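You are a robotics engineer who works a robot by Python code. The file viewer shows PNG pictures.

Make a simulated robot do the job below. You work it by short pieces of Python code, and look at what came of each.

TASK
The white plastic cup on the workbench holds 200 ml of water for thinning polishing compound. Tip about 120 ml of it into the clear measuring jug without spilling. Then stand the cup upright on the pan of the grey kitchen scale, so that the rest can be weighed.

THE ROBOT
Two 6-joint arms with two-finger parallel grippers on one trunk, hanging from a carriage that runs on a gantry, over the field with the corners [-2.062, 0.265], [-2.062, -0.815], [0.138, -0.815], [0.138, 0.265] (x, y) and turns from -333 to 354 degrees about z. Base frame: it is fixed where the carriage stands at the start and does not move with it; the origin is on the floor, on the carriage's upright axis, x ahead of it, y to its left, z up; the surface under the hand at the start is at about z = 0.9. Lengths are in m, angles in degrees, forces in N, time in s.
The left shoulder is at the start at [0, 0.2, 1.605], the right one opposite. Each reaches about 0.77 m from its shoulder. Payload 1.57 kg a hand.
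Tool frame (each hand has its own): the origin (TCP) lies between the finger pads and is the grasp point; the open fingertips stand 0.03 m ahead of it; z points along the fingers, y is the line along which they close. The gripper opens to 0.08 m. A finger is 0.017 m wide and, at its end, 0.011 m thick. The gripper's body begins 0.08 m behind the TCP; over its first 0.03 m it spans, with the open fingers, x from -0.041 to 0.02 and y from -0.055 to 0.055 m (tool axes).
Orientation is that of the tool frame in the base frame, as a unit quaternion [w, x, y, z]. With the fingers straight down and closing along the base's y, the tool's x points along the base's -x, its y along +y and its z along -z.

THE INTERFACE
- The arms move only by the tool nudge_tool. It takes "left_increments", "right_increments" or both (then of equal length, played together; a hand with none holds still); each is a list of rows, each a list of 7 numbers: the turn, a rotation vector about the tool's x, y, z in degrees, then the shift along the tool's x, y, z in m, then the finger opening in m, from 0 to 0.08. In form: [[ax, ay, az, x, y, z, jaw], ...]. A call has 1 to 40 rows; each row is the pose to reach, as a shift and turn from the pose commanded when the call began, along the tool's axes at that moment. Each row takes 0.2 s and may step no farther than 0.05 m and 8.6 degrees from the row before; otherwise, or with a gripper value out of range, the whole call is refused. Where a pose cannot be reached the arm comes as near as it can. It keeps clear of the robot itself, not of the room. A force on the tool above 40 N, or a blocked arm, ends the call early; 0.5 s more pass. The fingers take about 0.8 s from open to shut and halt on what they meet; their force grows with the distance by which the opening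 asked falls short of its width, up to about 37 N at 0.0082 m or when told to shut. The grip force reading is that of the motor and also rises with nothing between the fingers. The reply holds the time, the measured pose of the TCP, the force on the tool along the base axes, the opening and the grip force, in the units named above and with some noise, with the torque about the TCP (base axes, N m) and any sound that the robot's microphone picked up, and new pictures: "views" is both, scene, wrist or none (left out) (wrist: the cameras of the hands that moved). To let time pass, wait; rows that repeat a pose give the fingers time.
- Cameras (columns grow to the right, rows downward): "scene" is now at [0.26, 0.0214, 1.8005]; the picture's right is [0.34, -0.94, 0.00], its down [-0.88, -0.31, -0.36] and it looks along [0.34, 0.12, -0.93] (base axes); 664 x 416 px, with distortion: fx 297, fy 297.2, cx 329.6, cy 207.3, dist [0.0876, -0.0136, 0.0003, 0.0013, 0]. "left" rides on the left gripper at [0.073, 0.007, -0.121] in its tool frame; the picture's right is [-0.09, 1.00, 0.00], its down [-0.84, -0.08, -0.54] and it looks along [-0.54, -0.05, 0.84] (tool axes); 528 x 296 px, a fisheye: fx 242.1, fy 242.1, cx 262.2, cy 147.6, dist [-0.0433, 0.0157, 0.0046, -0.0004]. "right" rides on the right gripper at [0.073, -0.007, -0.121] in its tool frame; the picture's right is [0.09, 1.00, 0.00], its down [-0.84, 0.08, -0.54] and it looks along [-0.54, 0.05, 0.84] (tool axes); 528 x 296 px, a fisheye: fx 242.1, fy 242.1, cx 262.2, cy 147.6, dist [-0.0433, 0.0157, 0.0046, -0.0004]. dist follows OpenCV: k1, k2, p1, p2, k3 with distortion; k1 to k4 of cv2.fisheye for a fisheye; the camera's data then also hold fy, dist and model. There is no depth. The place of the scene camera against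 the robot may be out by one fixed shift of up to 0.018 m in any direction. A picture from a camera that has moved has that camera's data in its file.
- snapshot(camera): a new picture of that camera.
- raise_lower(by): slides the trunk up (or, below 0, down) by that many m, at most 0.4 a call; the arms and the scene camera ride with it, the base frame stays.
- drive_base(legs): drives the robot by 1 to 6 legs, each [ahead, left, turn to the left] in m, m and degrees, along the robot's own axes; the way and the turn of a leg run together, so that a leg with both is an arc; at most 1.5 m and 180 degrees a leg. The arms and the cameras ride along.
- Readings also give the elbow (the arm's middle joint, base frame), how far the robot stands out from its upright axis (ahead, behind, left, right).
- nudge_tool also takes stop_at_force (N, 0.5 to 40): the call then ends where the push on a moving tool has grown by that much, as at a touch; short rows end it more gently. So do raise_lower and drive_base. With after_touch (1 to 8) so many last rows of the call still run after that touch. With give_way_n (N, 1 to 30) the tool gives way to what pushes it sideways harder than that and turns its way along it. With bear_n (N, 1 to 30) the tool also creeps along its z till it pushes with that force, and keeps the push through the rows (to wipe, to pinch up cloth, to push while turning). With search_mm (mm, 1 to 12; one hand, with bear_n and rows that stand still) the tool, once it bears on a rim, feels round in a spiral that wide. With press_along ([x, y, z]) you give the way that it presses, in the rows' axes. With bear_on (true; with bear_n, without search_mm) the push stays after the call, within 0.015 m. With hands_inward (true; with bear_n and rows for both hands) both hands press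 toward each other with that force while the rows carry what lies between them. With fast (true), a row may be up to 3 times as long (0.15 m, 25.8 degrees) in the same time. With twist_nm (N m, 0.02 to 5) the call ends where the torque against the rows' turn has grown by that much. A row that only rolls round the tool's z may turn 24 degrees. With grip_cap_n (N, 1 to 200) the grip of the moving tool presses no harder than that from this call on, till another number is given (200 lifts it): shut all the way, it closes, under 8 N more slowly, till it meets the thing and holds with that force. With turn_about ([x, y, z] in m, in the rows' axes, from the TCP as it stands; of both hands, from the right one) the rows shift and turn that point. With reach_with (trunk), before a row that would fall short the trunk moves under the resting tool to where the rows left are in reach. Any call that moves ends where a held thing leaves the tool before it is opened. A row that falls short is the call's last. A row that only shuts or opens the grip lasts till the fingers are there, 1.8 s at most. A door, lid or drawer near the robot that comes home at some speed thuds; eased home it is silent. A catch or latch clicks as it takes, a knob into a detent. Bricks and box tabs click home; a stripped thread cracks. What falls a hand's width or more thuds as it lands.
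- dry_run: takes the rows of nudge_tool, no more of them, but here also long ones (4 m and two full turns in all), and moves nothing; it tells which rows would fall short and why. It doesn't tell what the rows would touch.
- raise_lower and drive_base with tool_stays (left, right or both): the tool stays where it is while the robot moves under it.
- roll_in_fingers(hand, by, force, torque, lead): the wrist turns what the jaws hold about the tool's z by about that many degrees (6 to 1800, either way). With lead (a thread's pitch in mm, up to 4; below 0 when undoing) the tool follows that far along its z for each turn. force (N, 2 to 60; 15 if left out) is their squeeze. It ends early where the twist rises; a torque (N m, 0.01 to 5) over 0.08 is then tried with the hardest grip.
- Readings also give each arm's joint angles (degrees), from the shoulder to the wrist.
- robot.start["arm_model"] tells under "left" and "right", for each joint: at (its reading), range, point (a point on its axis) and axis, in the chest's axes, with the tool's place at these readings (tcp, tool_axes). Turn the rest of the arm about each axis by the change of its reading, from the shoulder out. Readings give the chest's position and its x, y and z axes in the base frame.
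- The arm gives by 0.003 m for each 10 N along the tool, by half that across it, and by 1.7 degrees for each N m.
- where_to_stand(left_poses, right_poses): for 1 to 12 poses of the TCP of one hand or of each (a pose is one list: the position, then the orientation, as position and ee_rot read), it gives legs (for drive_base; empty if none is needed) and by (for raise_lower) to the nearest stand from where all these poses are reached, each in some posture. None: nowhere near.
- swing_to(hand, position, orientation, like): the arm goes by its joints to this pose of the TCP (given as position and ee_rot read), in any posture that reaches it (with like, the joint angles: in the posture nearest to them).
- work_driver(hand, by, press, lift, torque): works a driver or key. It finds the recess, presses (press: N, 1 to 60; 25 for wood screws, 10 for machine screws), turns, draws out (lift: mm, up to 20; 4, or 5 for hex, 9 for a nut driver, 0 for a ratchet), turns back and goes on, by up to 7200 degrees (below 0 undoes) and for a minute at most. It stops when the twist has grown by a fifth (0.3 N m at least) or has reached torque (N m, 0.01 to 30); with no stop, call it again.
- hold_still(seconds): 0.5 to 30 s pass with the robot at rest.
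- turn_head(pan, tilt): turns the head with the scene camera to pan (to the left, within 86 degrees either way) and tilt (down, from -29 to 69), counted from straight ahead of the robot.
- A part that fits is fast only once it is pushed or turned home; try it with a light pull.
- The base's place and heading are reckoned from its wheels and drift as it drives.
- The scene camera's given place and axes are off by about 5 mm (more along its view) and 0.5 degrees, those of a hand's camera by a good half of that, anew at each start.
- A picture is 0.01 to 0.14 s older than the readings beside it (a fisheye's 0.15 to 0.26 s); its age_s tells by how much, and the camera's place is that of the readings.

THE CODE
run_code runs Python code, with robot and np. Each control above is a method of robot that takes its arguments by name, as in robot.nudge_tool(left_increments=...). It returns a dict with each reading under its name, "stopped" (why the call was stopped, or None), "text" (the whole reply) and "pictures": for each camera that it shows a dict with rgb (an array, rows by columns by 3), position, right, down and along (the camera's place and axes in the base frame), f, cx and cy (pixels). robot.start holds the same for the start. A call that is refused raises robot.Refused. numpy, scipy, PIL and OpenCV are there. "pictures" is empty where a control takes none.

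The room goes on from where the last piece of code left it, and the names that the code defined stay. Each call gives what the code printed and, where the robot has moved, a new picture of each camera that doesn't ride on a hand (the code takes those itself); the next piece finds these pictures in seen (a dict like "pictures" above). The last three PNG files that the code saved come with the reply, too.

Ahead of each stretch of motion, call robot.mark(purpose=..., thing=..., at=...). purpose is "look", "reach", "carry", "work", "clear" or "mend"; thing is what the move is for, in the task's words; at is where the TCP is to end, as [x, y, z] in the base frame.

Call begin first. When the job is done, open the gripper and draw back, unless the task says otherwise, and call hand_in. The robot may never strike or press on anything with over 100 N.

Request:
begin()

```text
The code runs in /workdir/runs/start0.
t: 0.0
left_position: [0.3213, 0.1993, 1.0004]
left_ee_rot: [0.248, 0.0, 0.969, 0.0]
left_wrist_force: [0.3, 0.5, 0.3]
left_wrist_torque: [0.0, -0.02, 0.0]
left_grip_width: 0.08
left_gripper_force: 0.0
left_joint angles: [0.0, -6.5, 0.0, 78.8, 0.0, -43.6, 0.1]
left_elbow: [0.0006, 0.1997, 1.301]
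right_position: [0.3778, -0.1211, 1.0004]
right_ee_rot: [0.0, 0.0, 1.0, 0.0]
right_wrist_force: [-0.3, -0.6, -1.5]
right_wrist_torque: [0.0, -0.01, 0.03]
right_grip_width: 0.0801
right_gripper_force: 0.0
right_joint angles: [-11.6, 38.0, 0.0, 17.0, 0.0, -55.0, 11.6]
right_elbow: [0.2106, -0.1554, 1.3844]
trunk travel left (down, up): [-0.605, 0.031]
robot x, y, heading: [-0.0023, -0.0019, 0.1]
stands out: [0.423, 0.094, 0.263, 0.274]
chest position: [0.001, -0.001, 1.6061]
chest axes: [[1.0, 0.0, 0.0], [0.0, 1.0, 0.0], [0.0, 0.0, 1.0]]
head pan, tilt: [19.6, 68.8]
at 0 s; pictures: scene
```

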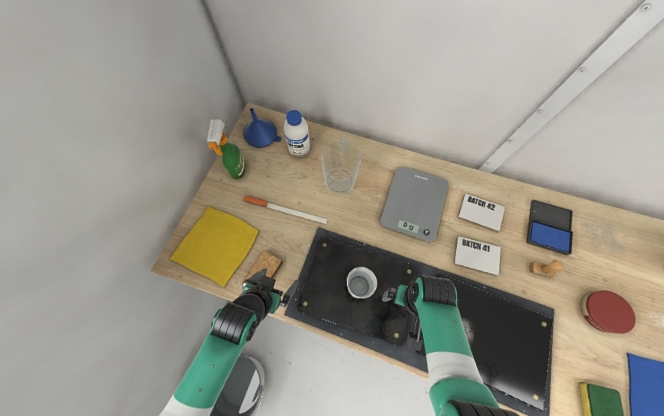

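```python
import numpy as np, cv2
from PIL import Image
print(robot.start.keys())
print(robot.start['arm_model'])
P={}
for c in ['scene','left','right']:
    r=robot.snapshot(camera=c)
    print(r.keys())
    p=r['pictures'][c]; P[c]=p
    print({k:v for k,v in p.items() if k!='rgb'})
    im=Image.fromarray(p['rgb']); im.resize((im.width*2,im.height*2),Image.LANCZOS).save(c+'.png')
```

```text
dict_keys(['stopped', 'text', 't', 'left_position', 'left_ee_rot', 'left_wrist_force', 'left_wrist_torque', 'left_grip_width', 'left_gripper_force', 'left_joint angles', 'left_elbow', 'right_position', 'right_ee_rot', 'right_wrist_force', 'right_wrist_torque', 'right_grip_width', 'right_gripper_force', 'right_joint angles', 'right_elbow', 'trunk travel left (down, up)', 'robot x, y, heading', 'stands out', 'chest position', 'chest axes', 'head pan, tilt', 'pictures', 'arm_model'])
{'left': {'at': [-0.01, -6.47, 0.0, 78.77, -0.04, -43.6, 0.07], 'range': [[-107.0, 107.0], [-66.0, 124.0], [0.0, 0.0], [2.0, 147.0], [-164.0, 164.0], [-55.0, 115.0], [-172.0, 172.0]], 'point': [[0.0, 0.1996, 0.0952], [0.0, 0.1996, 0.0], [-0.0102, 0.1996, -0.0903], [-0.0009, 0.1996, -0.3047], [0.0606, 0.1996, -0.3594], [0.2129, 0.1995, -0.4081], [0.2465, 0.1996, -0.4695]], 'axis': [[0.0, 0.0, 1.0], [-0.0002, -1.0, 0.0], [0.0, 0.0, 0.0], [-0.0002, -1.0, 0.0], [-0.9526, 0.0001, 0.3041], [-0.0004, -1.0, -0.0007], [-0.4802, -0.0004, 0.8772]], 'slides': [False, False, False, False, False, False, False], 'tcp': [0.3209, 0.1996, -0.6054], 'tool_axes': [[-0.8772, -0.0006, -0.4802], [-0.0007, 1.0, 0.0001], [0.4802, 0.0004, -0.8772]]}, 'right': {'at': [-11.65, 37.97, 0.0, 17.03, 0.0, -55.0, 11.65], 'range': [[-107.0, 107.0], [-66.0, 124.0], [0.0, 0.0], [2.0, 147.0], [-164.0, 164.0], [-55.0, 115.0], [-172.0, 172.0]],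 'point': [[0.0, -0.1996, 0.0952], [0.0, -0.1996, 0.0], [0.0548, -0.1883, -0.0716], [0.2083, -0.1566, -0.2182], [0.2499, -0.148, -0.2887], [0.3782, -0.1216, -0.3804], [0.3782, -0.1216, -0.4504]], 'axis': [[0.0, 0.0, -1.0], [0.2019, -0.9794, 0.0], [0.0, 0.0, 0.0], [0.2019, -0.9794, 0.0], [0.8024, 0.1654, -0.5735], [0.202, -0.9794, 0.0], [0.0001, 0.0, -1.0]], 'slides': [False, False, False, False, False, False, False], 'tcp': [0.3782, -0.1216, -0.6054], 'tool_axes': [[-1.0, -0.0001, -0.0001], [-0.0001, 1.0, 0.0], [0.0001, 0.0, -1.0]]}}
dict_keys(['stopped', 'text', 'taken', 'pictures'])
{'position': array([0.26  , 0.0214, 1.8005]), 'right': array([ 0.3352, -0.9421,  0.    ]), 'down': array([-0.8781, -0.3124, -0.3624]), 'along': array([ 0.3414,  0.1215, -0.932 ]), 'f': 297.0, 'cx': 329.6, 'cy': 207.3, 'fy': 297.2, 'dist': array([ 0.0876, -0.0136,  0.0003,  0.0013,  0.    ]), 'model': 'radial', 'age_s': 0.032}
dict_keys(['stopped', 'text', 'taken', 'pictures'])
{'position': array([0.1984, 0.2076, 1.0706]), 'right': array([0.0804, 0.9958, 0.0438]), 'down': array([ 0.4744, -0.077 ,  0.8769]), 'along': array([ 0.8766, -0.0497, -0.4786]), 'f': 242.1, 'cx': 262.2, 'cy': 147.6, 'fy': 242.1, 'dist': array([-0.0433,  0.0157,  0.0046, -0.0004]), 'model': 'fisheye', 'age_s': 0.214}
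dict_keys(['stopped', 'text', 'taken', 'pictures'])
{'position': array([ 0.3053, -0.129 ,  1.1214]), 'right': array([-9.270e-02,  9.957e-01,  9.000e-04]), 'down': array([0.8365, 0.0774, 0.5425]), 'along': array([ 0.5401,  0.051 , -0.84  ]), 'f': 242.1, 'cx': 262.2, 'cy': 147.6, 'fy': 242.1, 'dist': array([-0.0433,  0.0157,  0.0046, -0.0004]), 'model': 'fisheye', 'age_s': 0.202}
at 0 s; pictures: scene.png, left.png, right.png
```

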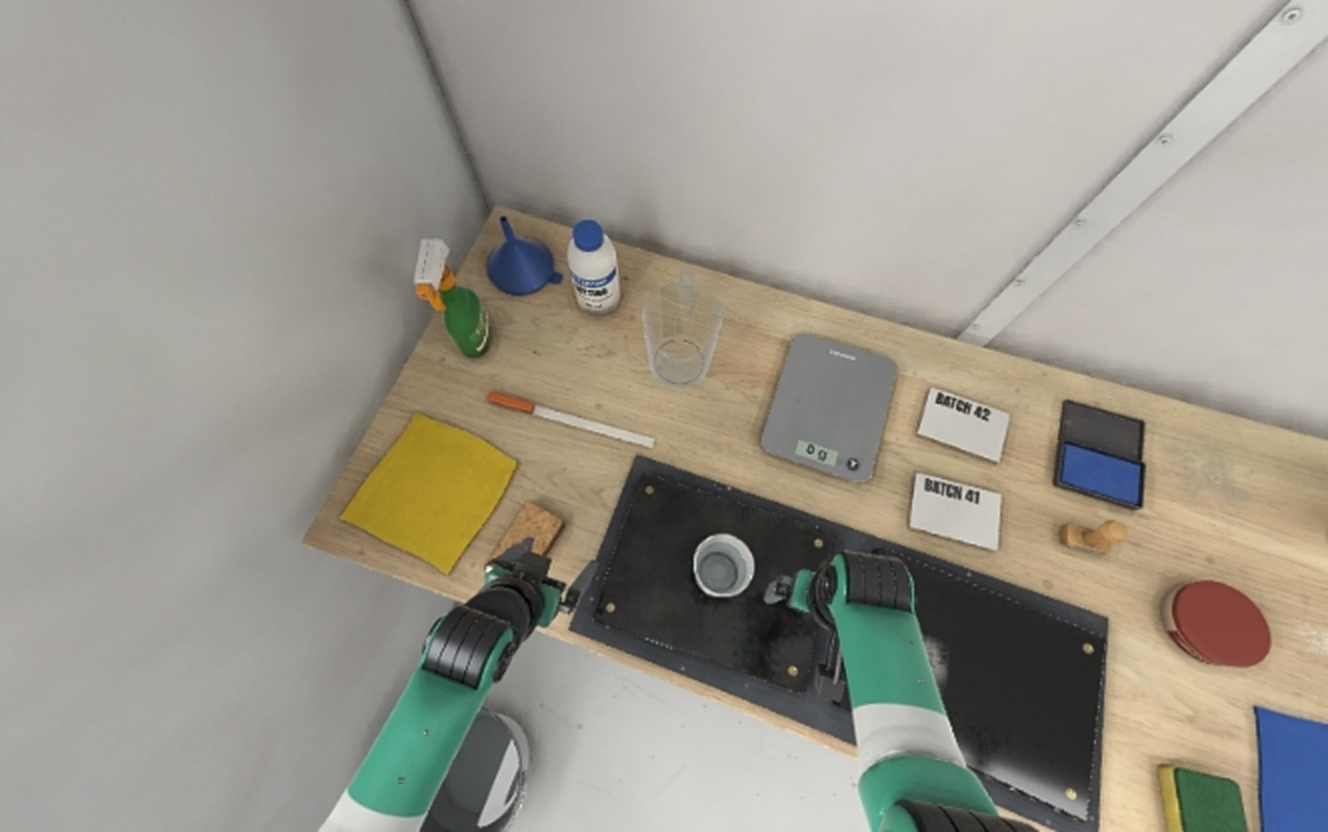

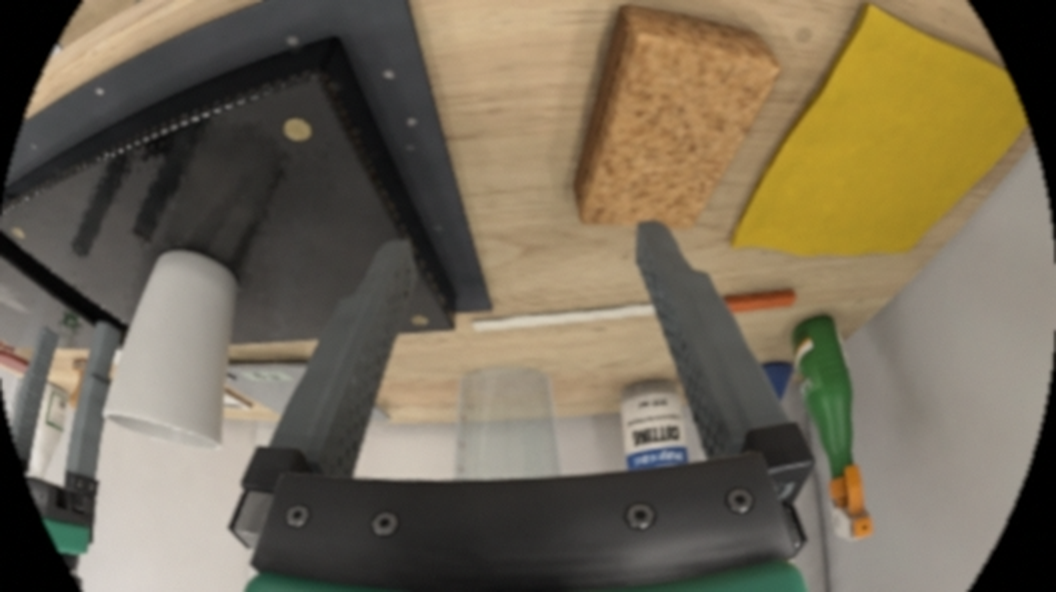

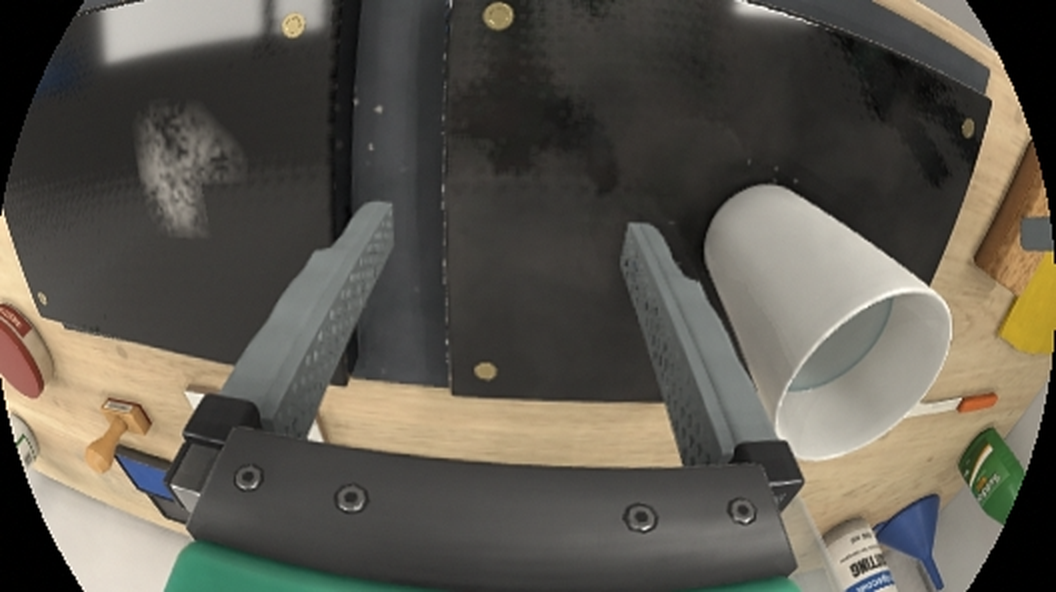

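```python
def avgsnap(c,n=8):
    ps=[robot.snapshot(camera=c)['pictures'][c] for _ in range(n)]
    p=dict(ps[-1]); p['rgb']=np.mean([q['rgb'].astype(float) for q in ps],0).round().astype(np.uint8)
    return p
def crop(p,x0,y0,x1,y1,s,name,grid=10,gain=None):
    a=p['rgb'][y0:y1,x0:x1]
    if gain is not None:
        a=np.clip((a.astype(float)-gain[0])*255/(gain[1]-gain[0]),0,255).astype(np.uint8)
    b=cv2.resize(a,None,fx=s,fy=s,interpolation=cv2.INTER_CUBIC).copy()
    if grid:
        for x in range((x0//grid+1)*grid,x1,grid):
            X=int((x-x0+.5)*s); cv2.line(b,(X,0),(X,8),(255,0,0),1); cv2.putText(b,str(x),(X-10,20),0,0.35,(255,0,0),1)
        for y in range((y0//grid+1)*grid,y1,grid):
            Y=int((y-y0+.5)*s); cv2.line(b,(0,Y),(8,Y),(255,0,0),1); cv2.putText(b,str(y),(10,Y+4),0,0.35,(255,0,0),1)
    Image.fromarray(b).save(name)
    return b
P={c:avgsnap(c) for c in ['scene','left','right']}
crop(P['scene'],300,120,460,310,6,'a.png')
crop(P['left'],30,110,300,260,4,'b.png')
crop(P['right'],330,70,500,250,6,'c.png')
```

```text
at 0 s; pictures: a.png, b.png, c.png
```

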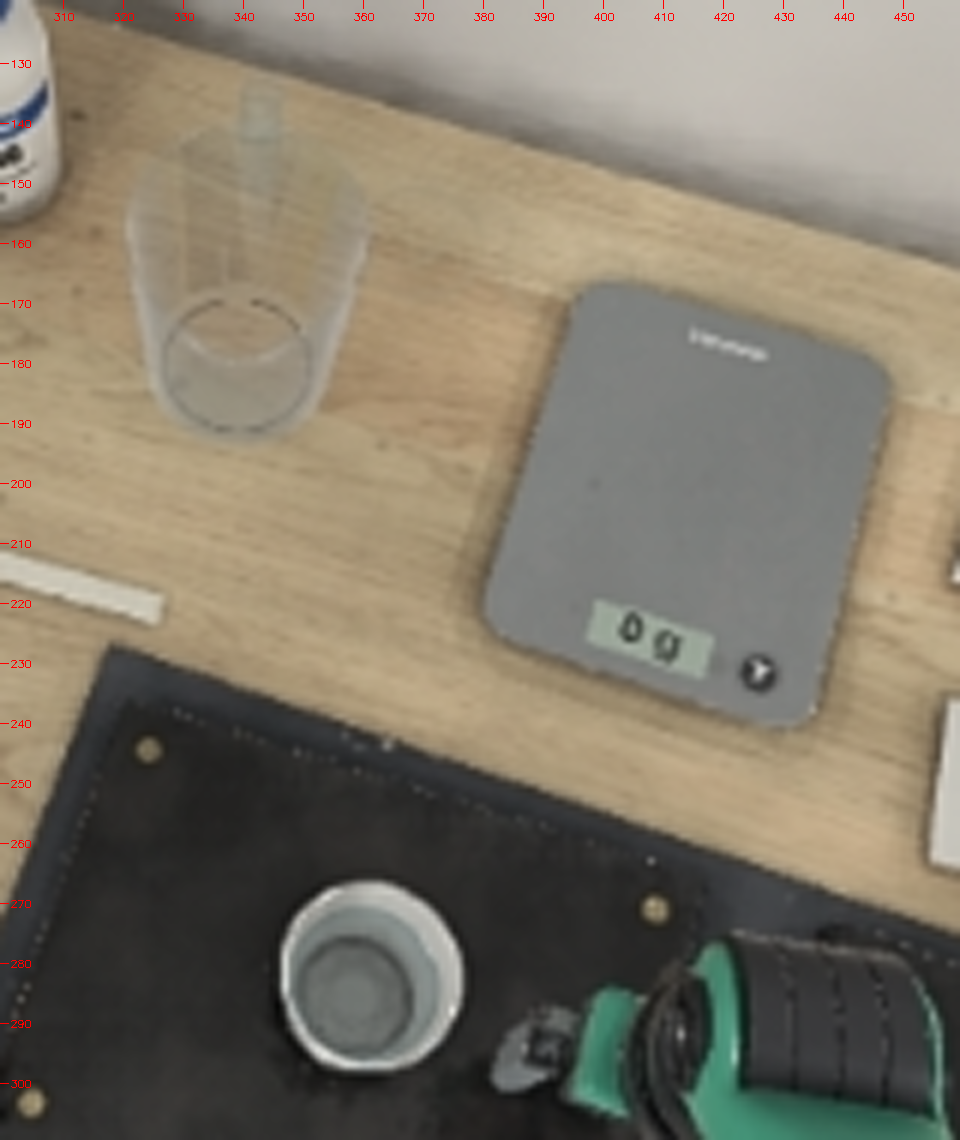

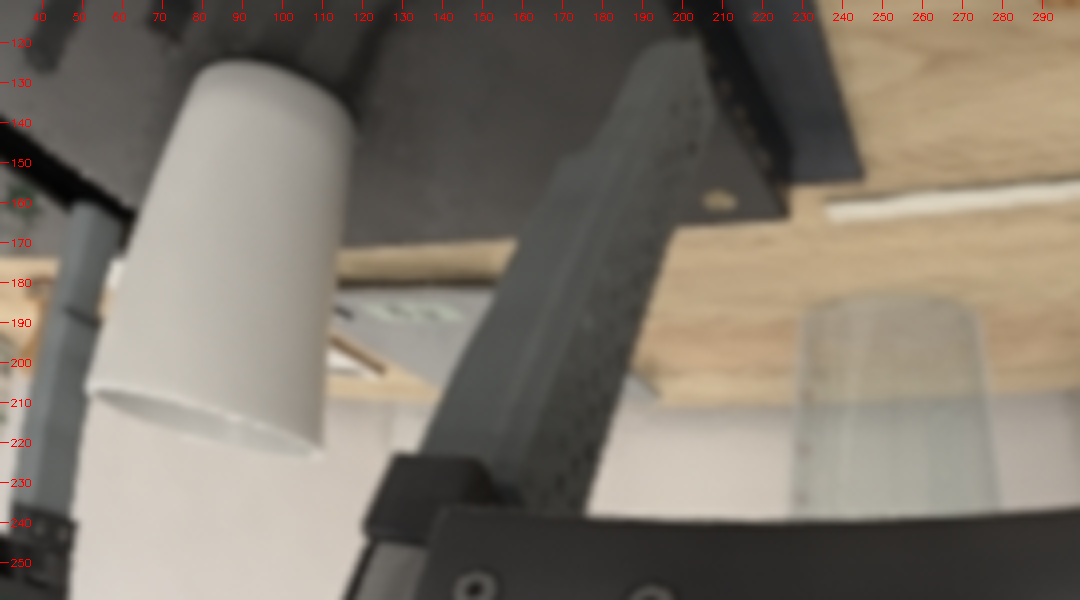

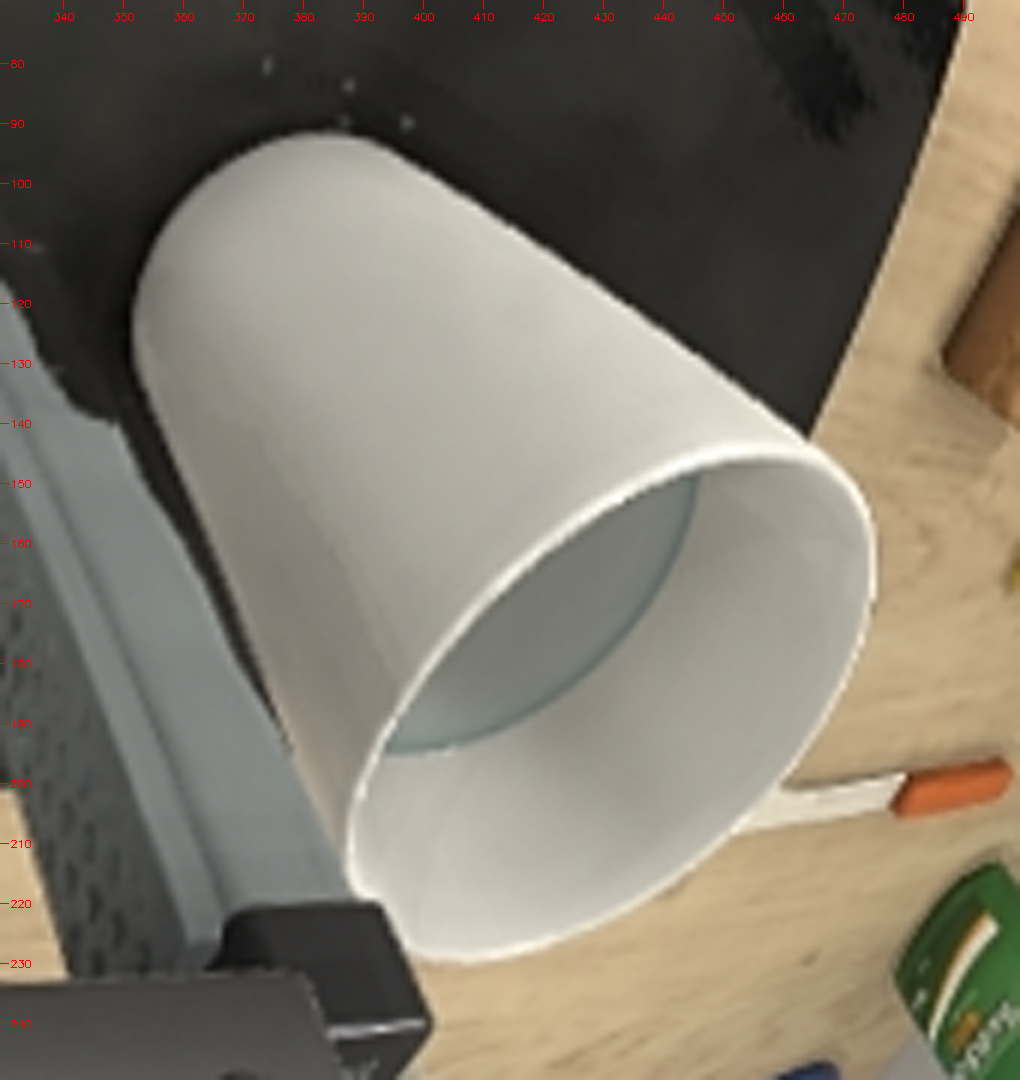

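```python
from scipy.optimize import least_squares
from scipy.spatial.transform import Rotation as Rot
def camR(p): return np.array([p['right'],p['down'],p['along']])
def proj(p,X):
    X=np.atleast_2d(X).astype(float); c=(X-p['position'])@camR(p).T
    d=p['dist']
    if p['model']=='fisheye':
        r=np.hypot(c[:,0],c[:,1]); th=np.arctan2(r,c[:,2])
        td=th*(1+d[0]*th**2+d[1]*th**4+d[2]*th**6+d[3]*th**8)
        x=c[:,0]*td/np.maximum(r,1e-12); y=c[:,1]*td/np.maximum(r,1e-12)
    else:
        a=c[:,0]/c[:,2]; b=c[:,1]/c[:,2]; r2=a*a+b*b
        k=1+d[0]*r2+d[1]*r2**2+d[4]*r2**3
        x=a*k+2*d[2]*a*b+d[3]*(r2+2*a*a); y=b*k+d[2]*(r2+2*b*b)+2*d[3]*a*b
    return np.c_[p['f']*x+p['cx'],p['fy']*y+p['cy']]
def ray(p,uv):
    uv=np.atleast_2d(uv).astype(float)
    x=(uv[:,0]-p['cx'])/p['f']; y=(uv[:,1]-p['cy'])/p['fy']; d=p['dist']
    if p['model']=='fisheye':
        td=np.hypot(x,y); th=td.copy()
        for _ in range(20): th=td/(1+d[0]*th**2+d[1]*th**4+d[2]*th**6+d[3]*th**8)
        c=np.c_[x/td*np.sin(th),y/td*np.sin(th),np.cos(th)]
    else:
        K=np.array([[p['f'],0,p['cx']],[0,p['fy'],p['cy']],[0,0,1]])
        u=cv2.undistortPoints(uv.reshape(-1,1,2),K,np.array(d)).reshape(-1,2)
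        c=np.c_[u,np.ones(len(u))]
    v=c@camR(p); return v/np.linalg.norm(v,axis=1,keepdims=True)
def onz(p,uv,z):
    v=ray(p,uv); return p['position']+v*((z-p['position'][2])/v[:,2])[:,None]
def tri(obs):
    A=np.zeros((3,3));b=np.zeros(3)
    for p,uv in obs:
        v=ray(p,uv)[0]; M=np.eye(3)-np.outer(v,v); A+=M; b+=M@p['position']
    X=np.linalg.solve(A,b)
    return X,[np.round(proj(p,X)[0]-uv,1) for p,uv in obs]
def cp(pts,x0,y0,s): return np.array(pts,float)/s+[x0-.5,y0-.5]
S,L,R=P['scene'],P['left'],P['right']
np.set_printoptions(precision=4,suppress=True,linewidth=150)
f2=lambda x,y:np.array([x/2-.5,y/2-.5])
print('screw near-left',tri([(S,f2(611,608)),(L,f2(297,129)),(R,f2(968,128))]),tri([(L,f2(297,129)),(R,f2(968,128))]))
print('screw far-left',tri([(S,f2(650,490)),(L,f2(419,321))]))
print('screw far-right',tri([(S,f2(819,543)),(R,f2(486,371))]))
print('screw near-right',tri([(S,f2(793,671)),(L,f2(17,234)),(R,f2(498,16))]),tri([(L,f2(17,234)),(R,f2(498,16))]))
print('orange end',tri([(S,f2(489,397)),(L,f2(794,297)),(R,f2(997,400))]))
print('white end',tri([(S,f2(654,443)),(L,f2(474,326))]))
def circ(c,r,n=360):
    a=np.linspace(0,2*np.pi,n,endpoint=False); return np.c_[c[0]+r*np.cos(a),c[1]+r*np.sin(a),np.full(n,c[2])]
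def dcurve(uv,C,closed=True):
    A=C; B=np.roll(C,-1,0)
    if not closed: A=A[:-1];B=B[:-1]
    D=B-A; w=uv[:,None]-A[None]
    t=np.clip((w*D).sum(2)/np.maximum((D*D).sum(1),1e-12),0,1)
    e=w-t[...,None]*D; d=np.linalg.norm(e,axis=2); i=d.argmin(1); k=np.arange(len(uv))
    sg=np.sign(D[i,0]*e[k,i,1]-D[i,1]*e[k,i,0])
    return d[k,i]*sg
rimR=cp([(348,860),(360,780),(400,697),(470,607),(560,527),(660,466),(760,440),(820,450),(865,495),(877,570),(860,650),(810,745),(735,833),(650,900),(560,945),(470,963),(410,950)],330,70,6)
botR=cp([(132,320),(145,260),(185,200),(250,150),(320,130),(370,138)],330,70,6)
watR=cp([(695,480),(688,530),(655,600),(600,665),(530,715),(460,745),(390,753)],330,70,6)
rimL=cp([(87,388),(324,456),(150,420),(230,447),(290,457),(150,391),(240,414)],30,110,4)
botL=cp([(200,70),(240,59),(290,70),(330,92),(353,120)],30,110,4)
rimS=cp([(280,975),(372,880),(465,978),(372,1073),(308,910),(438,910),(438,1045),(306,1043)],300,120,6)
def res(x):
    cx,cy,z0,z1,r0,r1=x
    o=[]
    for p,pts,z,r in [(R,rimR,z1,r1),(R,botR,z0,r0),(L,rimL,z1,r1),(L,botL,z0,r0)]:
        o.append(dcurve(pts,proj(p,circ([cx,cy,z],r))))
    return np.concatenate(o)
s=least_squares(res,[0.4,0,0.92,1.03,0.028,0.038],x_scale=0.01);print(s.x,s.fun.round(1))
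print(onz(S,rimS,s.x[3]).mean(0), np.linalg.norm(onz(S,rimS,s.x[3])-onz(S,rimS,s.x[3]).mean(0),axis=1))
```

```text
screw near-left (array([0.2946, 0.1107, 0.9338]), [array([-1.5, -3.8]), array([-11.1,  -4.9]), array([-0.2, -1. ])]) (array([0.2986, 0.1165, 0.9326]), [array([-2.5, -3.9]), array([0.8, 3.3])])
screw far-left (array([0.4634, 0.1162, 0.9348]), [array([-2. , -1.9]), array([-6. , -1.6])])
screw far-right (array([ 0.4651, -0.138 ,  0.946 ]), [array([-1.8, -0.1]), array([-4.8,  1.3])])
screw near-right (array([ 0.304 , -0.144 ,  0.9314]), [array([-2.2, -4.3]), array([-5.1, -2.4]), array([-6.2, -0. ])]) (array([ 0.3073, -0.138 ,  0.9322]), [array([-2.1, -1.2]), array([1.2, 4.6])])
orange end (array([0.5247, 0.4089, 0.9123]), [array([ 0. , -0.5]), array([-0.7, -0.1]), array([ 0.6, -0.6])])
white end (array([0.5436, 0.1388, 0.9033]), [array([-1.8, -1.3]), array([-4.2, -1. ])])
[ 0.3876 -0.0065  0.9375  1.0315  0.0344  0.0383] [-1.3 -0.4  0.3  0.5  0.4  0.5  0.3  0.4  0.  -0.4 -0.3 -0.3 -0.1  0.1  0.2 -0.1 -1.2 -0.2  1.1  1.3  0.9 -0.  -1.7 -1.3  2.3 -0.4  0.7  0.9 -1.5
 -0.8 -3.4 -0.4  0.7  1.   0.1]
[ 0.3786 -0.0216  1.0315] [0.0386 0.0397 0.0387 0.0386 0.0375 0.0397 0.0377 0.0393]
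at 0 s; pictures: none, as the robot has not moved
```

```python
st=robot.start
def Rq(q): return Rot.from_quat([q[1],q[2],q[3],q[0]])
TL=(np.array(st['left_position']),Rq(st['left_ee_rot'])); TR=(np.array(st['right_position']),Rq(st['right_ee_rot']))
for nm,p,T in [('L',L,TL),('R',R,TR)]:
    print(nm,'cam in tool',T[1].inv().apply(p['position']-T[0]), T[1].inv().apply(camR(p)))
    pts=np.array([[sx*0.0085,sy*0.04,0.03] for sx in(-1,1) for sy in (-1,1)]+[[0,-.04,.03],[0,.04,.03]])
    print(proj(p,T[0]+T[1].apply(pts)), proj(S,T[0]+T[1].apply(pts)))
crop(R,140,80,380,170,5,'a.png',gain=(0,170))
crop(L,150,90,380,180,5,'b.png',gain=(0,220))
crop(S,220,215,440,360,6,'c.png',gain=(0,200))
```

```text
L cam in tool [ 0.0741  0.0083 -0.1206] [[-0.0916  0.9958  0.0002]
 [-0.8373 -0.077  -0.5412]
 [-0.5389 -0.0497  0.8409]]
[[206.8579 135.7769]
 [316.8766 126.9155]
 [202.1209 114.9081]
 [317.1831 105.1236]
 [204.5    125.5581]
 [317.0676 116.2473]] [[292.0767 274.289 ]
 [265.0438 264.4725]
 [290.329  280.0391]
 [263.3758 270.1812]
 [291.2022 277.1667]
 [264.2093 267.3296]]
R cam in tool [ 0.0725 -0.0079 -0.121 ] [[ 0.0927  0.9957 -0.0009]
 [-0.8365  0.0774 -0.5425]
 [-0.5401  0.051   0.84  ]]
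[[206.7691 124.3039]
 [317.0738 133.2771]
 [206.4889 102.3844]
 [321.7977 112.2726]
 [206.5898 113.5683]
 [319.4259 122.9876]] [[410.9811 301.0916]
 [381.4309 290.1186]
 [409.4755 307.5817]
 [379.7121 296.4047]
 [410.2306 304.3224]
 [380.5744 293.2481]]
at 0 s; pictures: a.png, b.png, c.png
```

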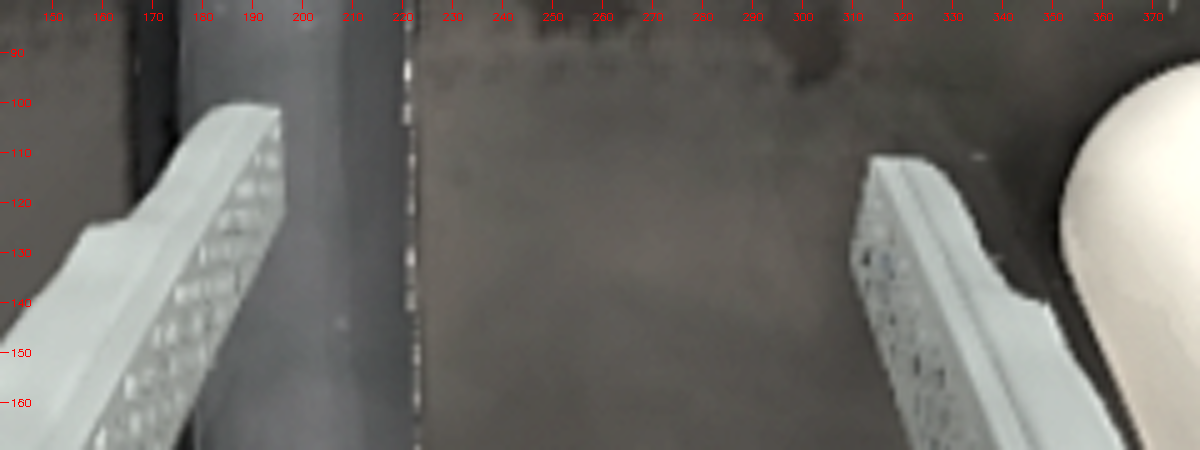

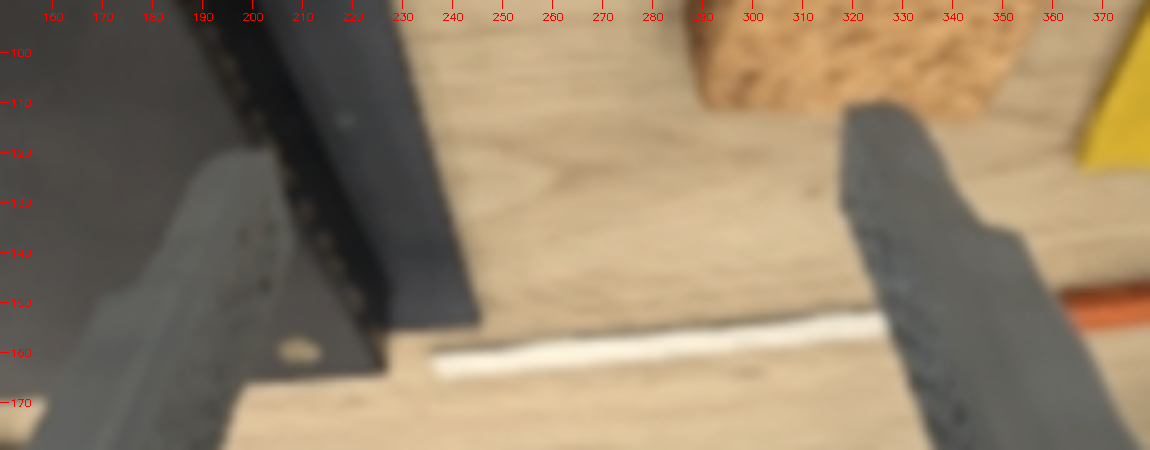

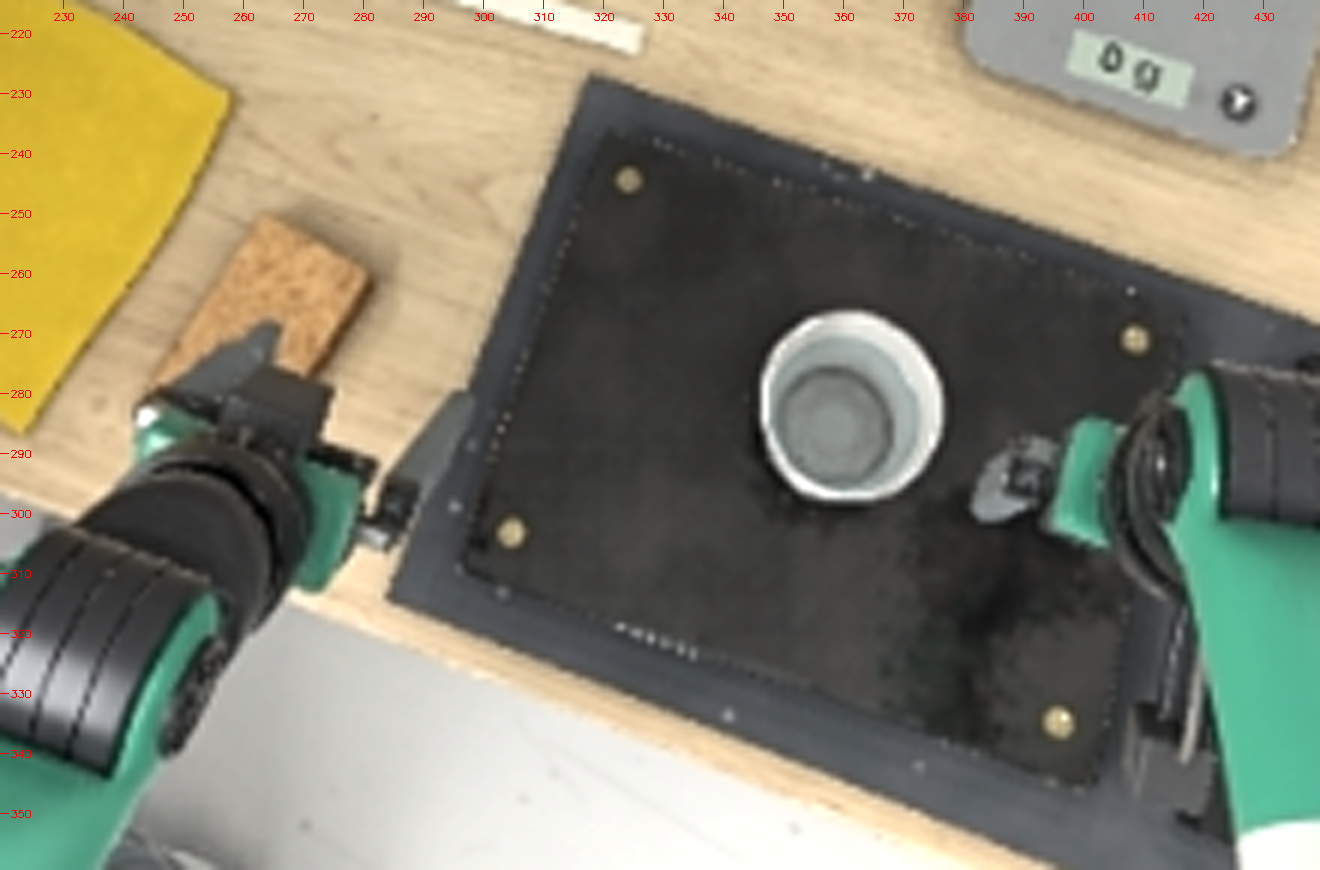

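```python
def adj(p,d):
    q=dict(p); M=camR(p)
    q['position']=p['position']+d[:3]@M
    M2=Rot.from_rotvec(d[3:6]).as_matrix().T@M
    q['right'],q['down'],q['along']=M2
    return q
def blob(p,uv,r=4):
    x,y=np.round(uv).astype(int); a=p['rgb'][y-r:y+r+1,x-r:x+r+1].astype(float)
    w=a[...,0]+a[...,1]-a[...,2]; w=np.clip(w-(w.max()+w.min())/2,0,None)
    yy,xx=np.mgrid[y-r:y+r+1,x-r:x+r+1]; return np.array([(w*xx).sum(),(w*yy).sum()])/w.sum()
cs=lambda X,Y: cp([(X,Y)],220,215,6)[0]
pts={
'nl':({'S':blob(S,cs(511,532)),'L':blob(L,f2(297,129),9),'R':blob(R,f2(968,128),6)},'plate'),
'fl':({'S':blob(S,cs(628,180)),'L':cp([(298,351)],150,90,5)[0]},'plate'),
'fr':({'S':blob(S,cs(1135,339)),'R':blob(R,f2(486,371),8)},'plate'),
'nr':({'S':blob(S,cs(1058,722)),'L':blob(L,f2(17,234),4),'R':blob(R,f2(498,16),8)},'plate'),
'or':({'S':f2(489,397),'L':f2(794,297),'R':f2(997,400)},None),
'wh':({'S':cs(642,41),'L':cp([(433,367)],150,90,5)[0]},'table'),
'mat':({'S':cs(590,74),'L':cp([(481,324)],150,90,5)[0]},'table'),
'cloth':({'S':cs(233,95),'L':cp([(1077,167)],150,90,5)[0]},'table'),
'cloth2':({'S':cs(24,435),'L':f2(871,4)},'table'),
'knot':({'S':cs(98,405),'L':f2(804,35)},'table'),
'sp1':({'S':cs(503,594),'L':f2(292,40)},'table'),
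'sp2':({'S':cs(455,506),'L':f2(389,75)},'table'),
}
names=list(pts); cams0={'S':S,'L':L,'R':R}
X0=np.array([tri([(cams0[c],uv) for c,uv in pts[n][0].items()])[0] for n in names])
sideR=cp([(400,152),(600,278),(800,432),(140,380),(210,560),(290,750)],330,70,6)
sideL=cp([(190,90),(140,230),(95,365),(351,150),(337,280),(325,420)],30,110,4)
def hull(p,c,z0,z1,r0,r1):
    U=np.vstack([proj(p,circ([c[0],c[1],z0+(z1-z0)*t],r0+(r1-r0)*t,90)) for t in np.linspace(0,1,12)])
    return U
def side_res(p,uv,c,z0,z1,r0,r1):
    # signed distance (m) of ray to cone surface, min over ray, in px approx
    v=ray(p,uv); t=np.linspace(0.05,0.7,2600)
    X=p['position']+v[:,None]*t[None,:,None]
    d=np.hypot(X[...,0]-c[0],X[...,1]-c[1])-(r0+(r1-r0)*(X[...,2]-z0)/(z1-z0))
    i=d.argmin(1); return d[np.arange(len(uv)),i]/t[i]*p['f']
def res(x,full=False):
    C={'S':adj(S,x[0:6]),'L':adj(L,x[6:12]),'R':adj(R,x[12:18])}
    cx,cy,z1,r0,r1,zp,zt,fy,fz,zw=x[18:28]; X=x[28:].reshape(-1,3)
    o=[x[0:3]/0.011,x[3:6]/0.007,x[6:9]/0.003,x[9:12]/0.004,x[12:15]/0.003,x[15:18]/0.004,[(fy-0.04)/0.0007,(fz-0.03)/0.001,(zt-0.9)/0.01]]
    for n,Xn in zip(names,X):
        for c,uv in pts[n][0].items(): o.append((proj(C[c],Xn)[0]-uv)/(0.5 if pts[n][1]=='plate' else 1.0))
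        if pts[n][1]=='plate': o.append([(Xn[2]-zp)/0.0005])
        if pts[n][1]=='table': o.append([(Xn[2]-zt-0.002)/0.002])
    ft=np.array([[.0085,-fy,fz],[-.0085,-fy,fz],[.0085,fy,fz],[-.0085,fy,fz]])
    o.append(((proj(C['R'],TR[0]+TR[1].apply(ft))-[(195.7,101.3),(196.3,122),(313.5,111),(309.7,131.5)])/1.2).ravel())
    o.append(((proj(C['L'],TL[0]+TL[1].apply(ft))-[(204,119),(208.5,139),(318.3,110.5),(317.8,131)])/1.2).ravel())
    o.append(((proj(C['S'],TL[0]+TL[1].apply([[-.0085,.045,.03],[-.0085,-.045,.03]]))-[(264.5,267.8),(296.5,279.3)])/1.2).ravel())
    for c,u,z,r in [('R',rimR,z1,r1),('R',botR,zp,r0),('L',rimL,z1,r1),('L',botL,zp,r0),('S',rimS,z1,r1)]:
        o.append(dcurve(u,proj(C[c],circ([cx,cy,z],r)))/0.8)
    o.append(side_res(C['R'],sideR,(cx,cy),zp,z1,r0,r1)/0.8);o.append(side_res(C['L'],sideL,(cx,cy),zp,z1,r0,r1)/1.0)
    rw=r0+(r1-r0)*(zw-zp)/(z1-zp)-0.0015
    o.append(dcurve(watR,proj(C['R'],circ([cx,cy,zw],rw)))/0.8)
    if full: return C,o
    return np.concatenate([np.ravel(a) for a in o])
x0=np.r_[np.zeros(18),0.3876,-0.0065,1.03,0.03,0.038,0.93,0.9,0.04,0.03,0.99,X0.ravel()]
s=least_squares(res,x0,x_scale=0.005,loss='soft_l1',diff_step=None); xb=s.x
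C,o=res(xb,True)
print(xb[:18].reshape(3,6)); print('cx,cy,z1,r0,r1,zp,zt,fy,fz,zw',xb[18:28]); print(dict(zip(names,xb[28:].reshape(-1,3))))
for a in o: print(np.round(a,1),end=' ')
print(np.sqrt(np.diag(np.linalg.inv(s.jac.T@s.jac)))[:28])
```

```text
[[-0.0095 -0.0059  0.0252  0.0003 -0.0003  0.0039]
 [-0.001  -0.0026 -0.0045 -0.001  -0.0002 -0.0028]
 [ 0.0065  0.0011  0.0033  0.0016  0.0004  0.0007]]
cx,cy,z1,r0,r1,zp,zt,fy,fz,zw [ 0.3859 -0.005   1.0329  0.029   0.0367  0.934   0.902   0.0404  0.0299  1.    ]
{'nl': array([0.2973, 0.1167, 0.9339]), 'fl': array([0.4657, 0.1218, 0.934 ]), 'fr': array([ 0.4734, -0.1269,  0.9339]), 'nr': array([ 0.3054, -0.1319,  0.9339]), 'or': array([0.5291, 0.4158, 0.9082]), 'wh': array([0.5441, 0.1435, 0.9039]), 'mat': array([0.5179, 0.1629, 0.9034]), 'cloth': array([0.4492, 0.3302, 0.9048]), 'cloth2': array([0.2642, 0.3542, 0.9043]), 'knot': array([0.2868, 0.3254, 0.9036]), 'sp1': array([0.2726, 0.1146, 0.904 ]), 'sp2': array([0.3006, 0.1492, 0.9041])}
[-0.9 -0.5  2.3] [ 0.  -0.   0.6] [-0.3 -0.9 -1.5] [-0.2 -0.  -0.7] [2.2 0.4 1.1] [0.4 0.1 0.2] [ 0.5 -0.1  0.2] [ 0.1 -0.3] [-0.2 -0.2] [0.3 0.3] [-0.2] [0.1 0.1] [ 0.1 -0. ] [0.] [0.6 0.6] [0.3 0.2] [-0.1] [-0.1  0.1] [0.  0.3] [-0.  -0.1] [-0.1] [-0.2  0.2] [0.1 0.4] [-0.5 -0.3] [-0.1 -0. ] [-0.  0.] [-0.] [-0.2  0.2] [-0.   0.3] [-0.3] [ 0.1 -0.4] [-0.  -0.3] [0.4] [-0.6 -0.1] [-0.2 -0. ] [0.2] [0.1 0.4] [0.1 0.1] [-0.2] [-0.1 -0.2] [-0.1 -0. ] [-0.] [ 0.  -0.2] [-0.  -0.1] [0.1] [-0.1 -0.4 -0.   0.9  0.6 -0.6  0.   0.4] [ 0.4  0.   0.4  0.2 -0.3 -0.5 -0.3 -0.1] [0.5 0.4 0.1 0.2] [-1.6 -0.6  0.1  0.3  0.1  0.  -0.1  0.  -0.1 -0.3 -0.1 -0.1  0.2  0.4  0.5  0.2 -1.1] [-0.   0.1 -0.4 -0.5  0.   0.1] [-0.1  0.4 -0.9  0.1 -0.   0.   0.4] [ 0.3 -0.  -0.1 -0.2 -0.7] [ 0.2  0.5  0.7  0.9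 -0.6  0.8  0.4  0.9] [ 0.4  1.1 -0.1 -0.1  1.7  0.7] [ 0.2 -1.1 -0.5 -1.   0.  -0.1] [-1.2 -0.1  0.4  0.4 -0.   0.  -0. ] [0.0048 0.0047 0.0038 0.0057 0.0054 0.004  0.0007 0.0009 0.0017 0.0034 0.003  0.0027 0.0007 0.0008 0.0016 0.0033 0.003  0.0027 0.001  0.0006 0.0014
 0.0004 0.0003 0.0014 0.002  0.0005 0.001  0.0014]
at 0 s; pictures: none, as the robot has not moved
```

```python
Sb=avgsnap('scene',24); Lb=avgsnap('left',16)
Sc=adj(Sb,xb[0:6]); Lc=adj(L,xb[6:12]); Lc['rgb']=Lb['rgb']; Rc=adj(R,xb[12:18])
a=Sb['rgb'].astype(float); g=(a[...,2]/(a[...,0]+1)); 
q=dict(Sb); q['rgb']=np.clip((g-0.68)/(1.0-0.68)*255,0,255).astype(np.uint8)[...,None].repeat(3,2)
b1=crop(Sb,312,126,372,200,11,'a.png',gain=(110,200)); b2=crop(q,312,126,372,200,11,'a.png')
Image.fromarray(np.hstack([b1,b2])).save('a.png')
crop(Lb,100,165,300,250,6,'b.png',gain=(90,230))
crop(R,370,225,470,296,8,'c.png')
```

```text
at 0 s; pictures: a.png, b.png, c.png
```

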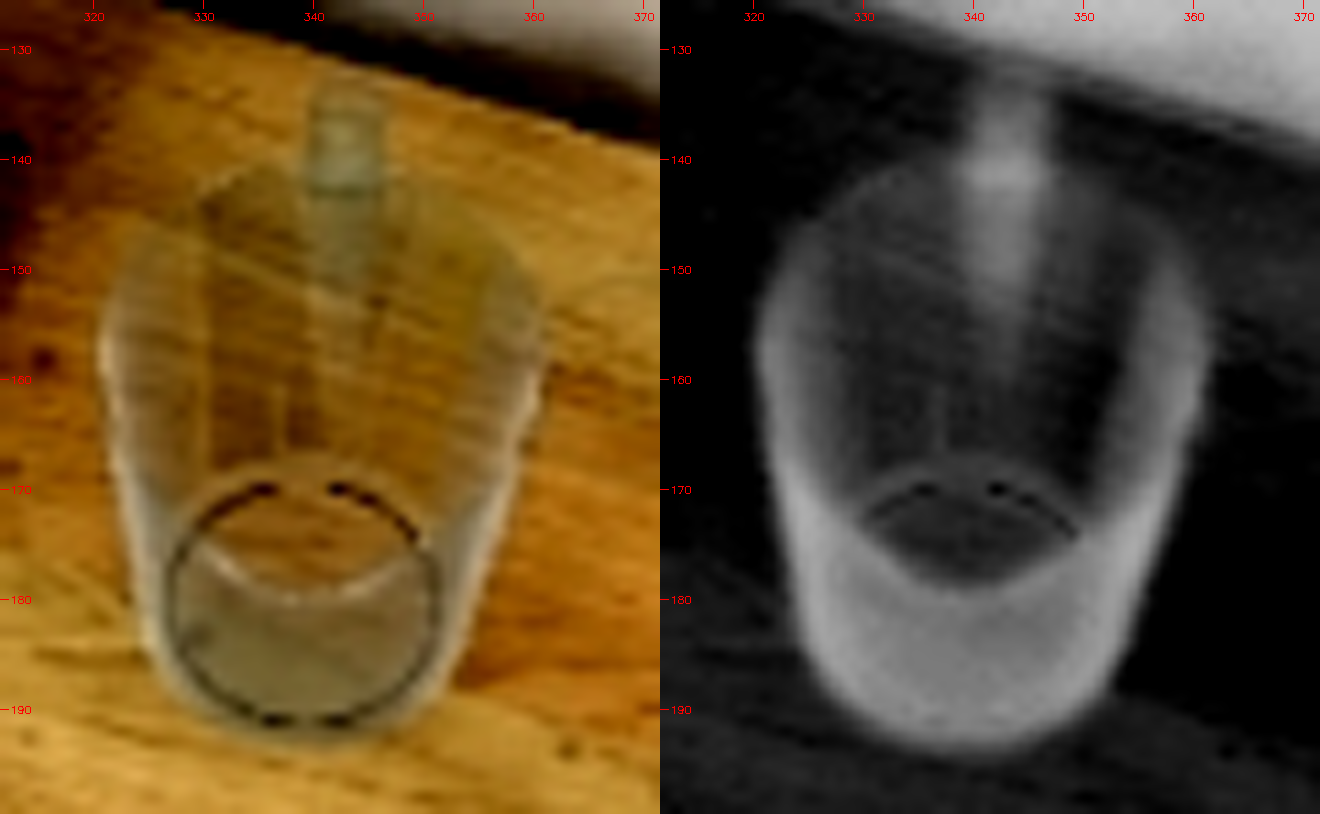

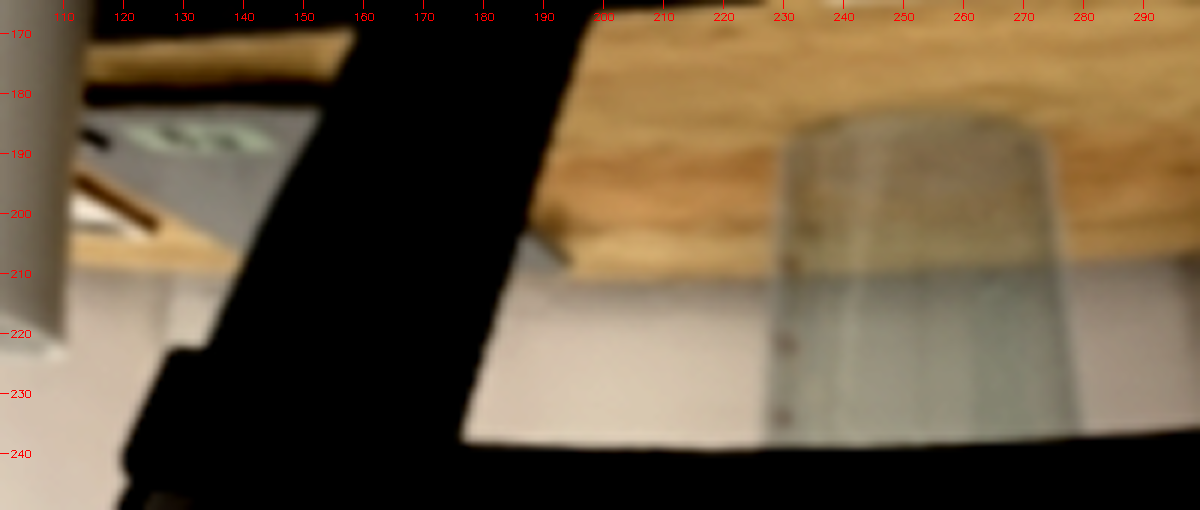

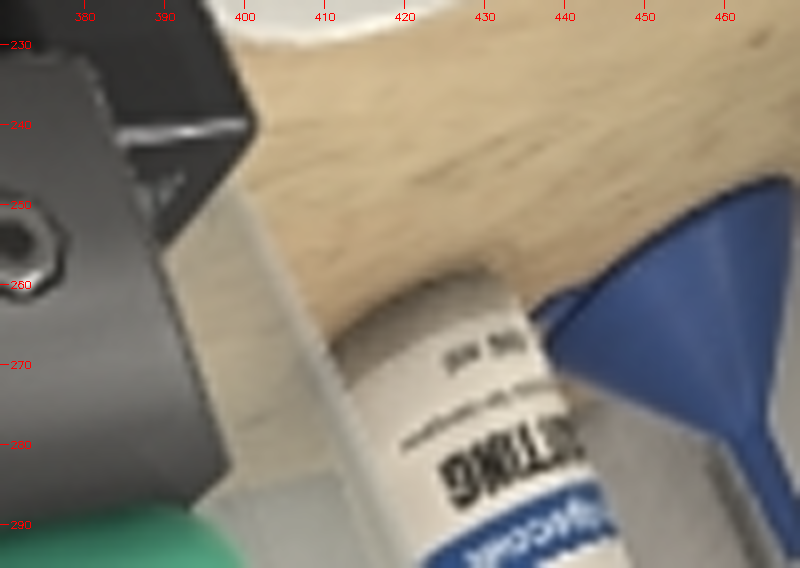

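```python
jrimS=cp([(97,340),(105,290),(135,235),(200,185),(265,160),(400,165),(470,205),(525,265),(545,335),(165,490),(440,520)],312,126,11)
jbotS=cp([(150,660),(200,720),(300,750),(390,735),(450,675),(300,452),(230,467),(380,470)],312,126,11)
jsideS=cp([(110,440),(128,540),(525,450),(495,550)],312,126,11)
jsideL=cp([(779,170),(770,290),(762,420),(1052,165),(1066,280),(1081,410)],100,165,6)
jbotL=cp([(800,128),(860,108),(920,102),(990,110),(1035,132)],100,165,6)
jsideR=cp([(250,195),(330,345),(420,545)],370,225,8)
def side_res(p,uv,c,z0,z1,r0,r1):
    v=ray(p,uv); t=np.linspace(0.05,1.2,4600)
    X=p['position']+v[:,None]*t[None,:,None]
    d=np.hypot(X[...,0]-c[0],X[...,1]-c[1])-(r0+(r1-r0)*(X[...,2]-z0)/(z1-z0))
    i=d.argmin(1); return d[np.arange(len(uv)),i]/t[i]*p['f']
def rj(x):
    cx,cy,z0,z1,r0,r1=x
    return np.concatenate([dcurve(jrimS,proj(Sc,circ([cx,cy,z1],r1))),dcurve(jbotS,proj(Sc,circ([cx,cy,z0],r0))),dcurve(jbotL,proj(Lc,circ([cx,cy,z0],r0))),
      side_res(Sc,jsideS,(cx,cy),z0,z1,r0,r1),side_res(Lc,jsideL,(cx,cy),z0,z1,r0,r1),side_res(Rc,jsideR,(cx,cy),z0,z1,r0,r1),[(z0-0.902)/0.003]])
s=least_squares(rj,[0.66,0.14,0.9,1.04,0.043,0.055],x_scale=.01,loss='soft_l1'); J=s.x; print(J,s.fun.round(1))
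print('spout',onz(Sc,cp([(305,603)],312,126,11),J[3]),'handle',onz(Sc,cp([(350,85)],312,126,11),J[3]-0.015))
disp=cp([(650,638)],300,120,6)[0]
print('display',tri([(Sc,disp),(Lc,cp([(198,138)],100,165,6)[0])]))
cor=cp([(577,268),(903,357),(812,745),(472,630)],300,120,6)
for z in (0.915,0.925): print(onz(Sc,cor,z),onz(Sc,cor,z).mean(0),'button',onz(Sc,cp([(758,673)],300,120,6),z))
print('bottle',onz(Sc,[f2(597,296)],0.902),'wall',onz(Sc,[f2(700,265),f2(960,340)],0.902),'front',onz(Sc,[f2(305,541),f2(850,755)],0.902))
```

```text
[0.6927 0.1518 0.9014 1.0477 0.0493 0.0578] [-0.1  0.1  0.2 -0.1 -0.1  0.1 -0.1  0.1 -0.1 -0.1 -0.   0.2  0.1 -0.3  0.1 -0.1  0.4  0.4  0.2 -0.1  0.4  0.6  0.2 -0.9 -0.1 -0.1 -0.   0.1 -0.2
 -0.   0.1 -0.1 -0.2 -0.3 -0.3  0.5  0.4 -0.2]
spout [[0.6221 0.1324 1.0477]] handle [[0.7801 0.1728 1.0327]]
display (array([ 0.6075, -0.095 ,  0.9178]), [array([0.1, 0.2]), array([0.3, 0.1])])
[[ 0.8025 -0.006   0.915 ]
 [ 0.8058 -0.1817  0.915 ]
 [ 0.5817 -0.1818  0.915 ]
 [ 0.5833 -0.0098  0.915 ]] [ 0.6933 -0.0948  0.915 ] button [[ 0.609  -0.1494  0.915 ]]
[[ 0.7964 -0.0055  0.925 ]
 [ 0.7996 -0.1791  0.925 ]
 [ 0.5781 -0.1793  0.925 ]
 [ 0.5797 -0.0092  0.925 ]] [ 0.6884 -0.0933  0.925 ] button [[ 0.6051 -0.1473  0.925 ]]
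bottle [[0.7634 0.325  0.902 ]] wall [[ 0.8811  0.1781  0.902 ]
 [ 0.878  -0.2659  0.902 ]] front [[ 0.2433  0.5648  0.902 ]
 [ 0.2385 -0.2277  0.902 ]]
at 0 s; pictures: none, as the robot has not moved
```

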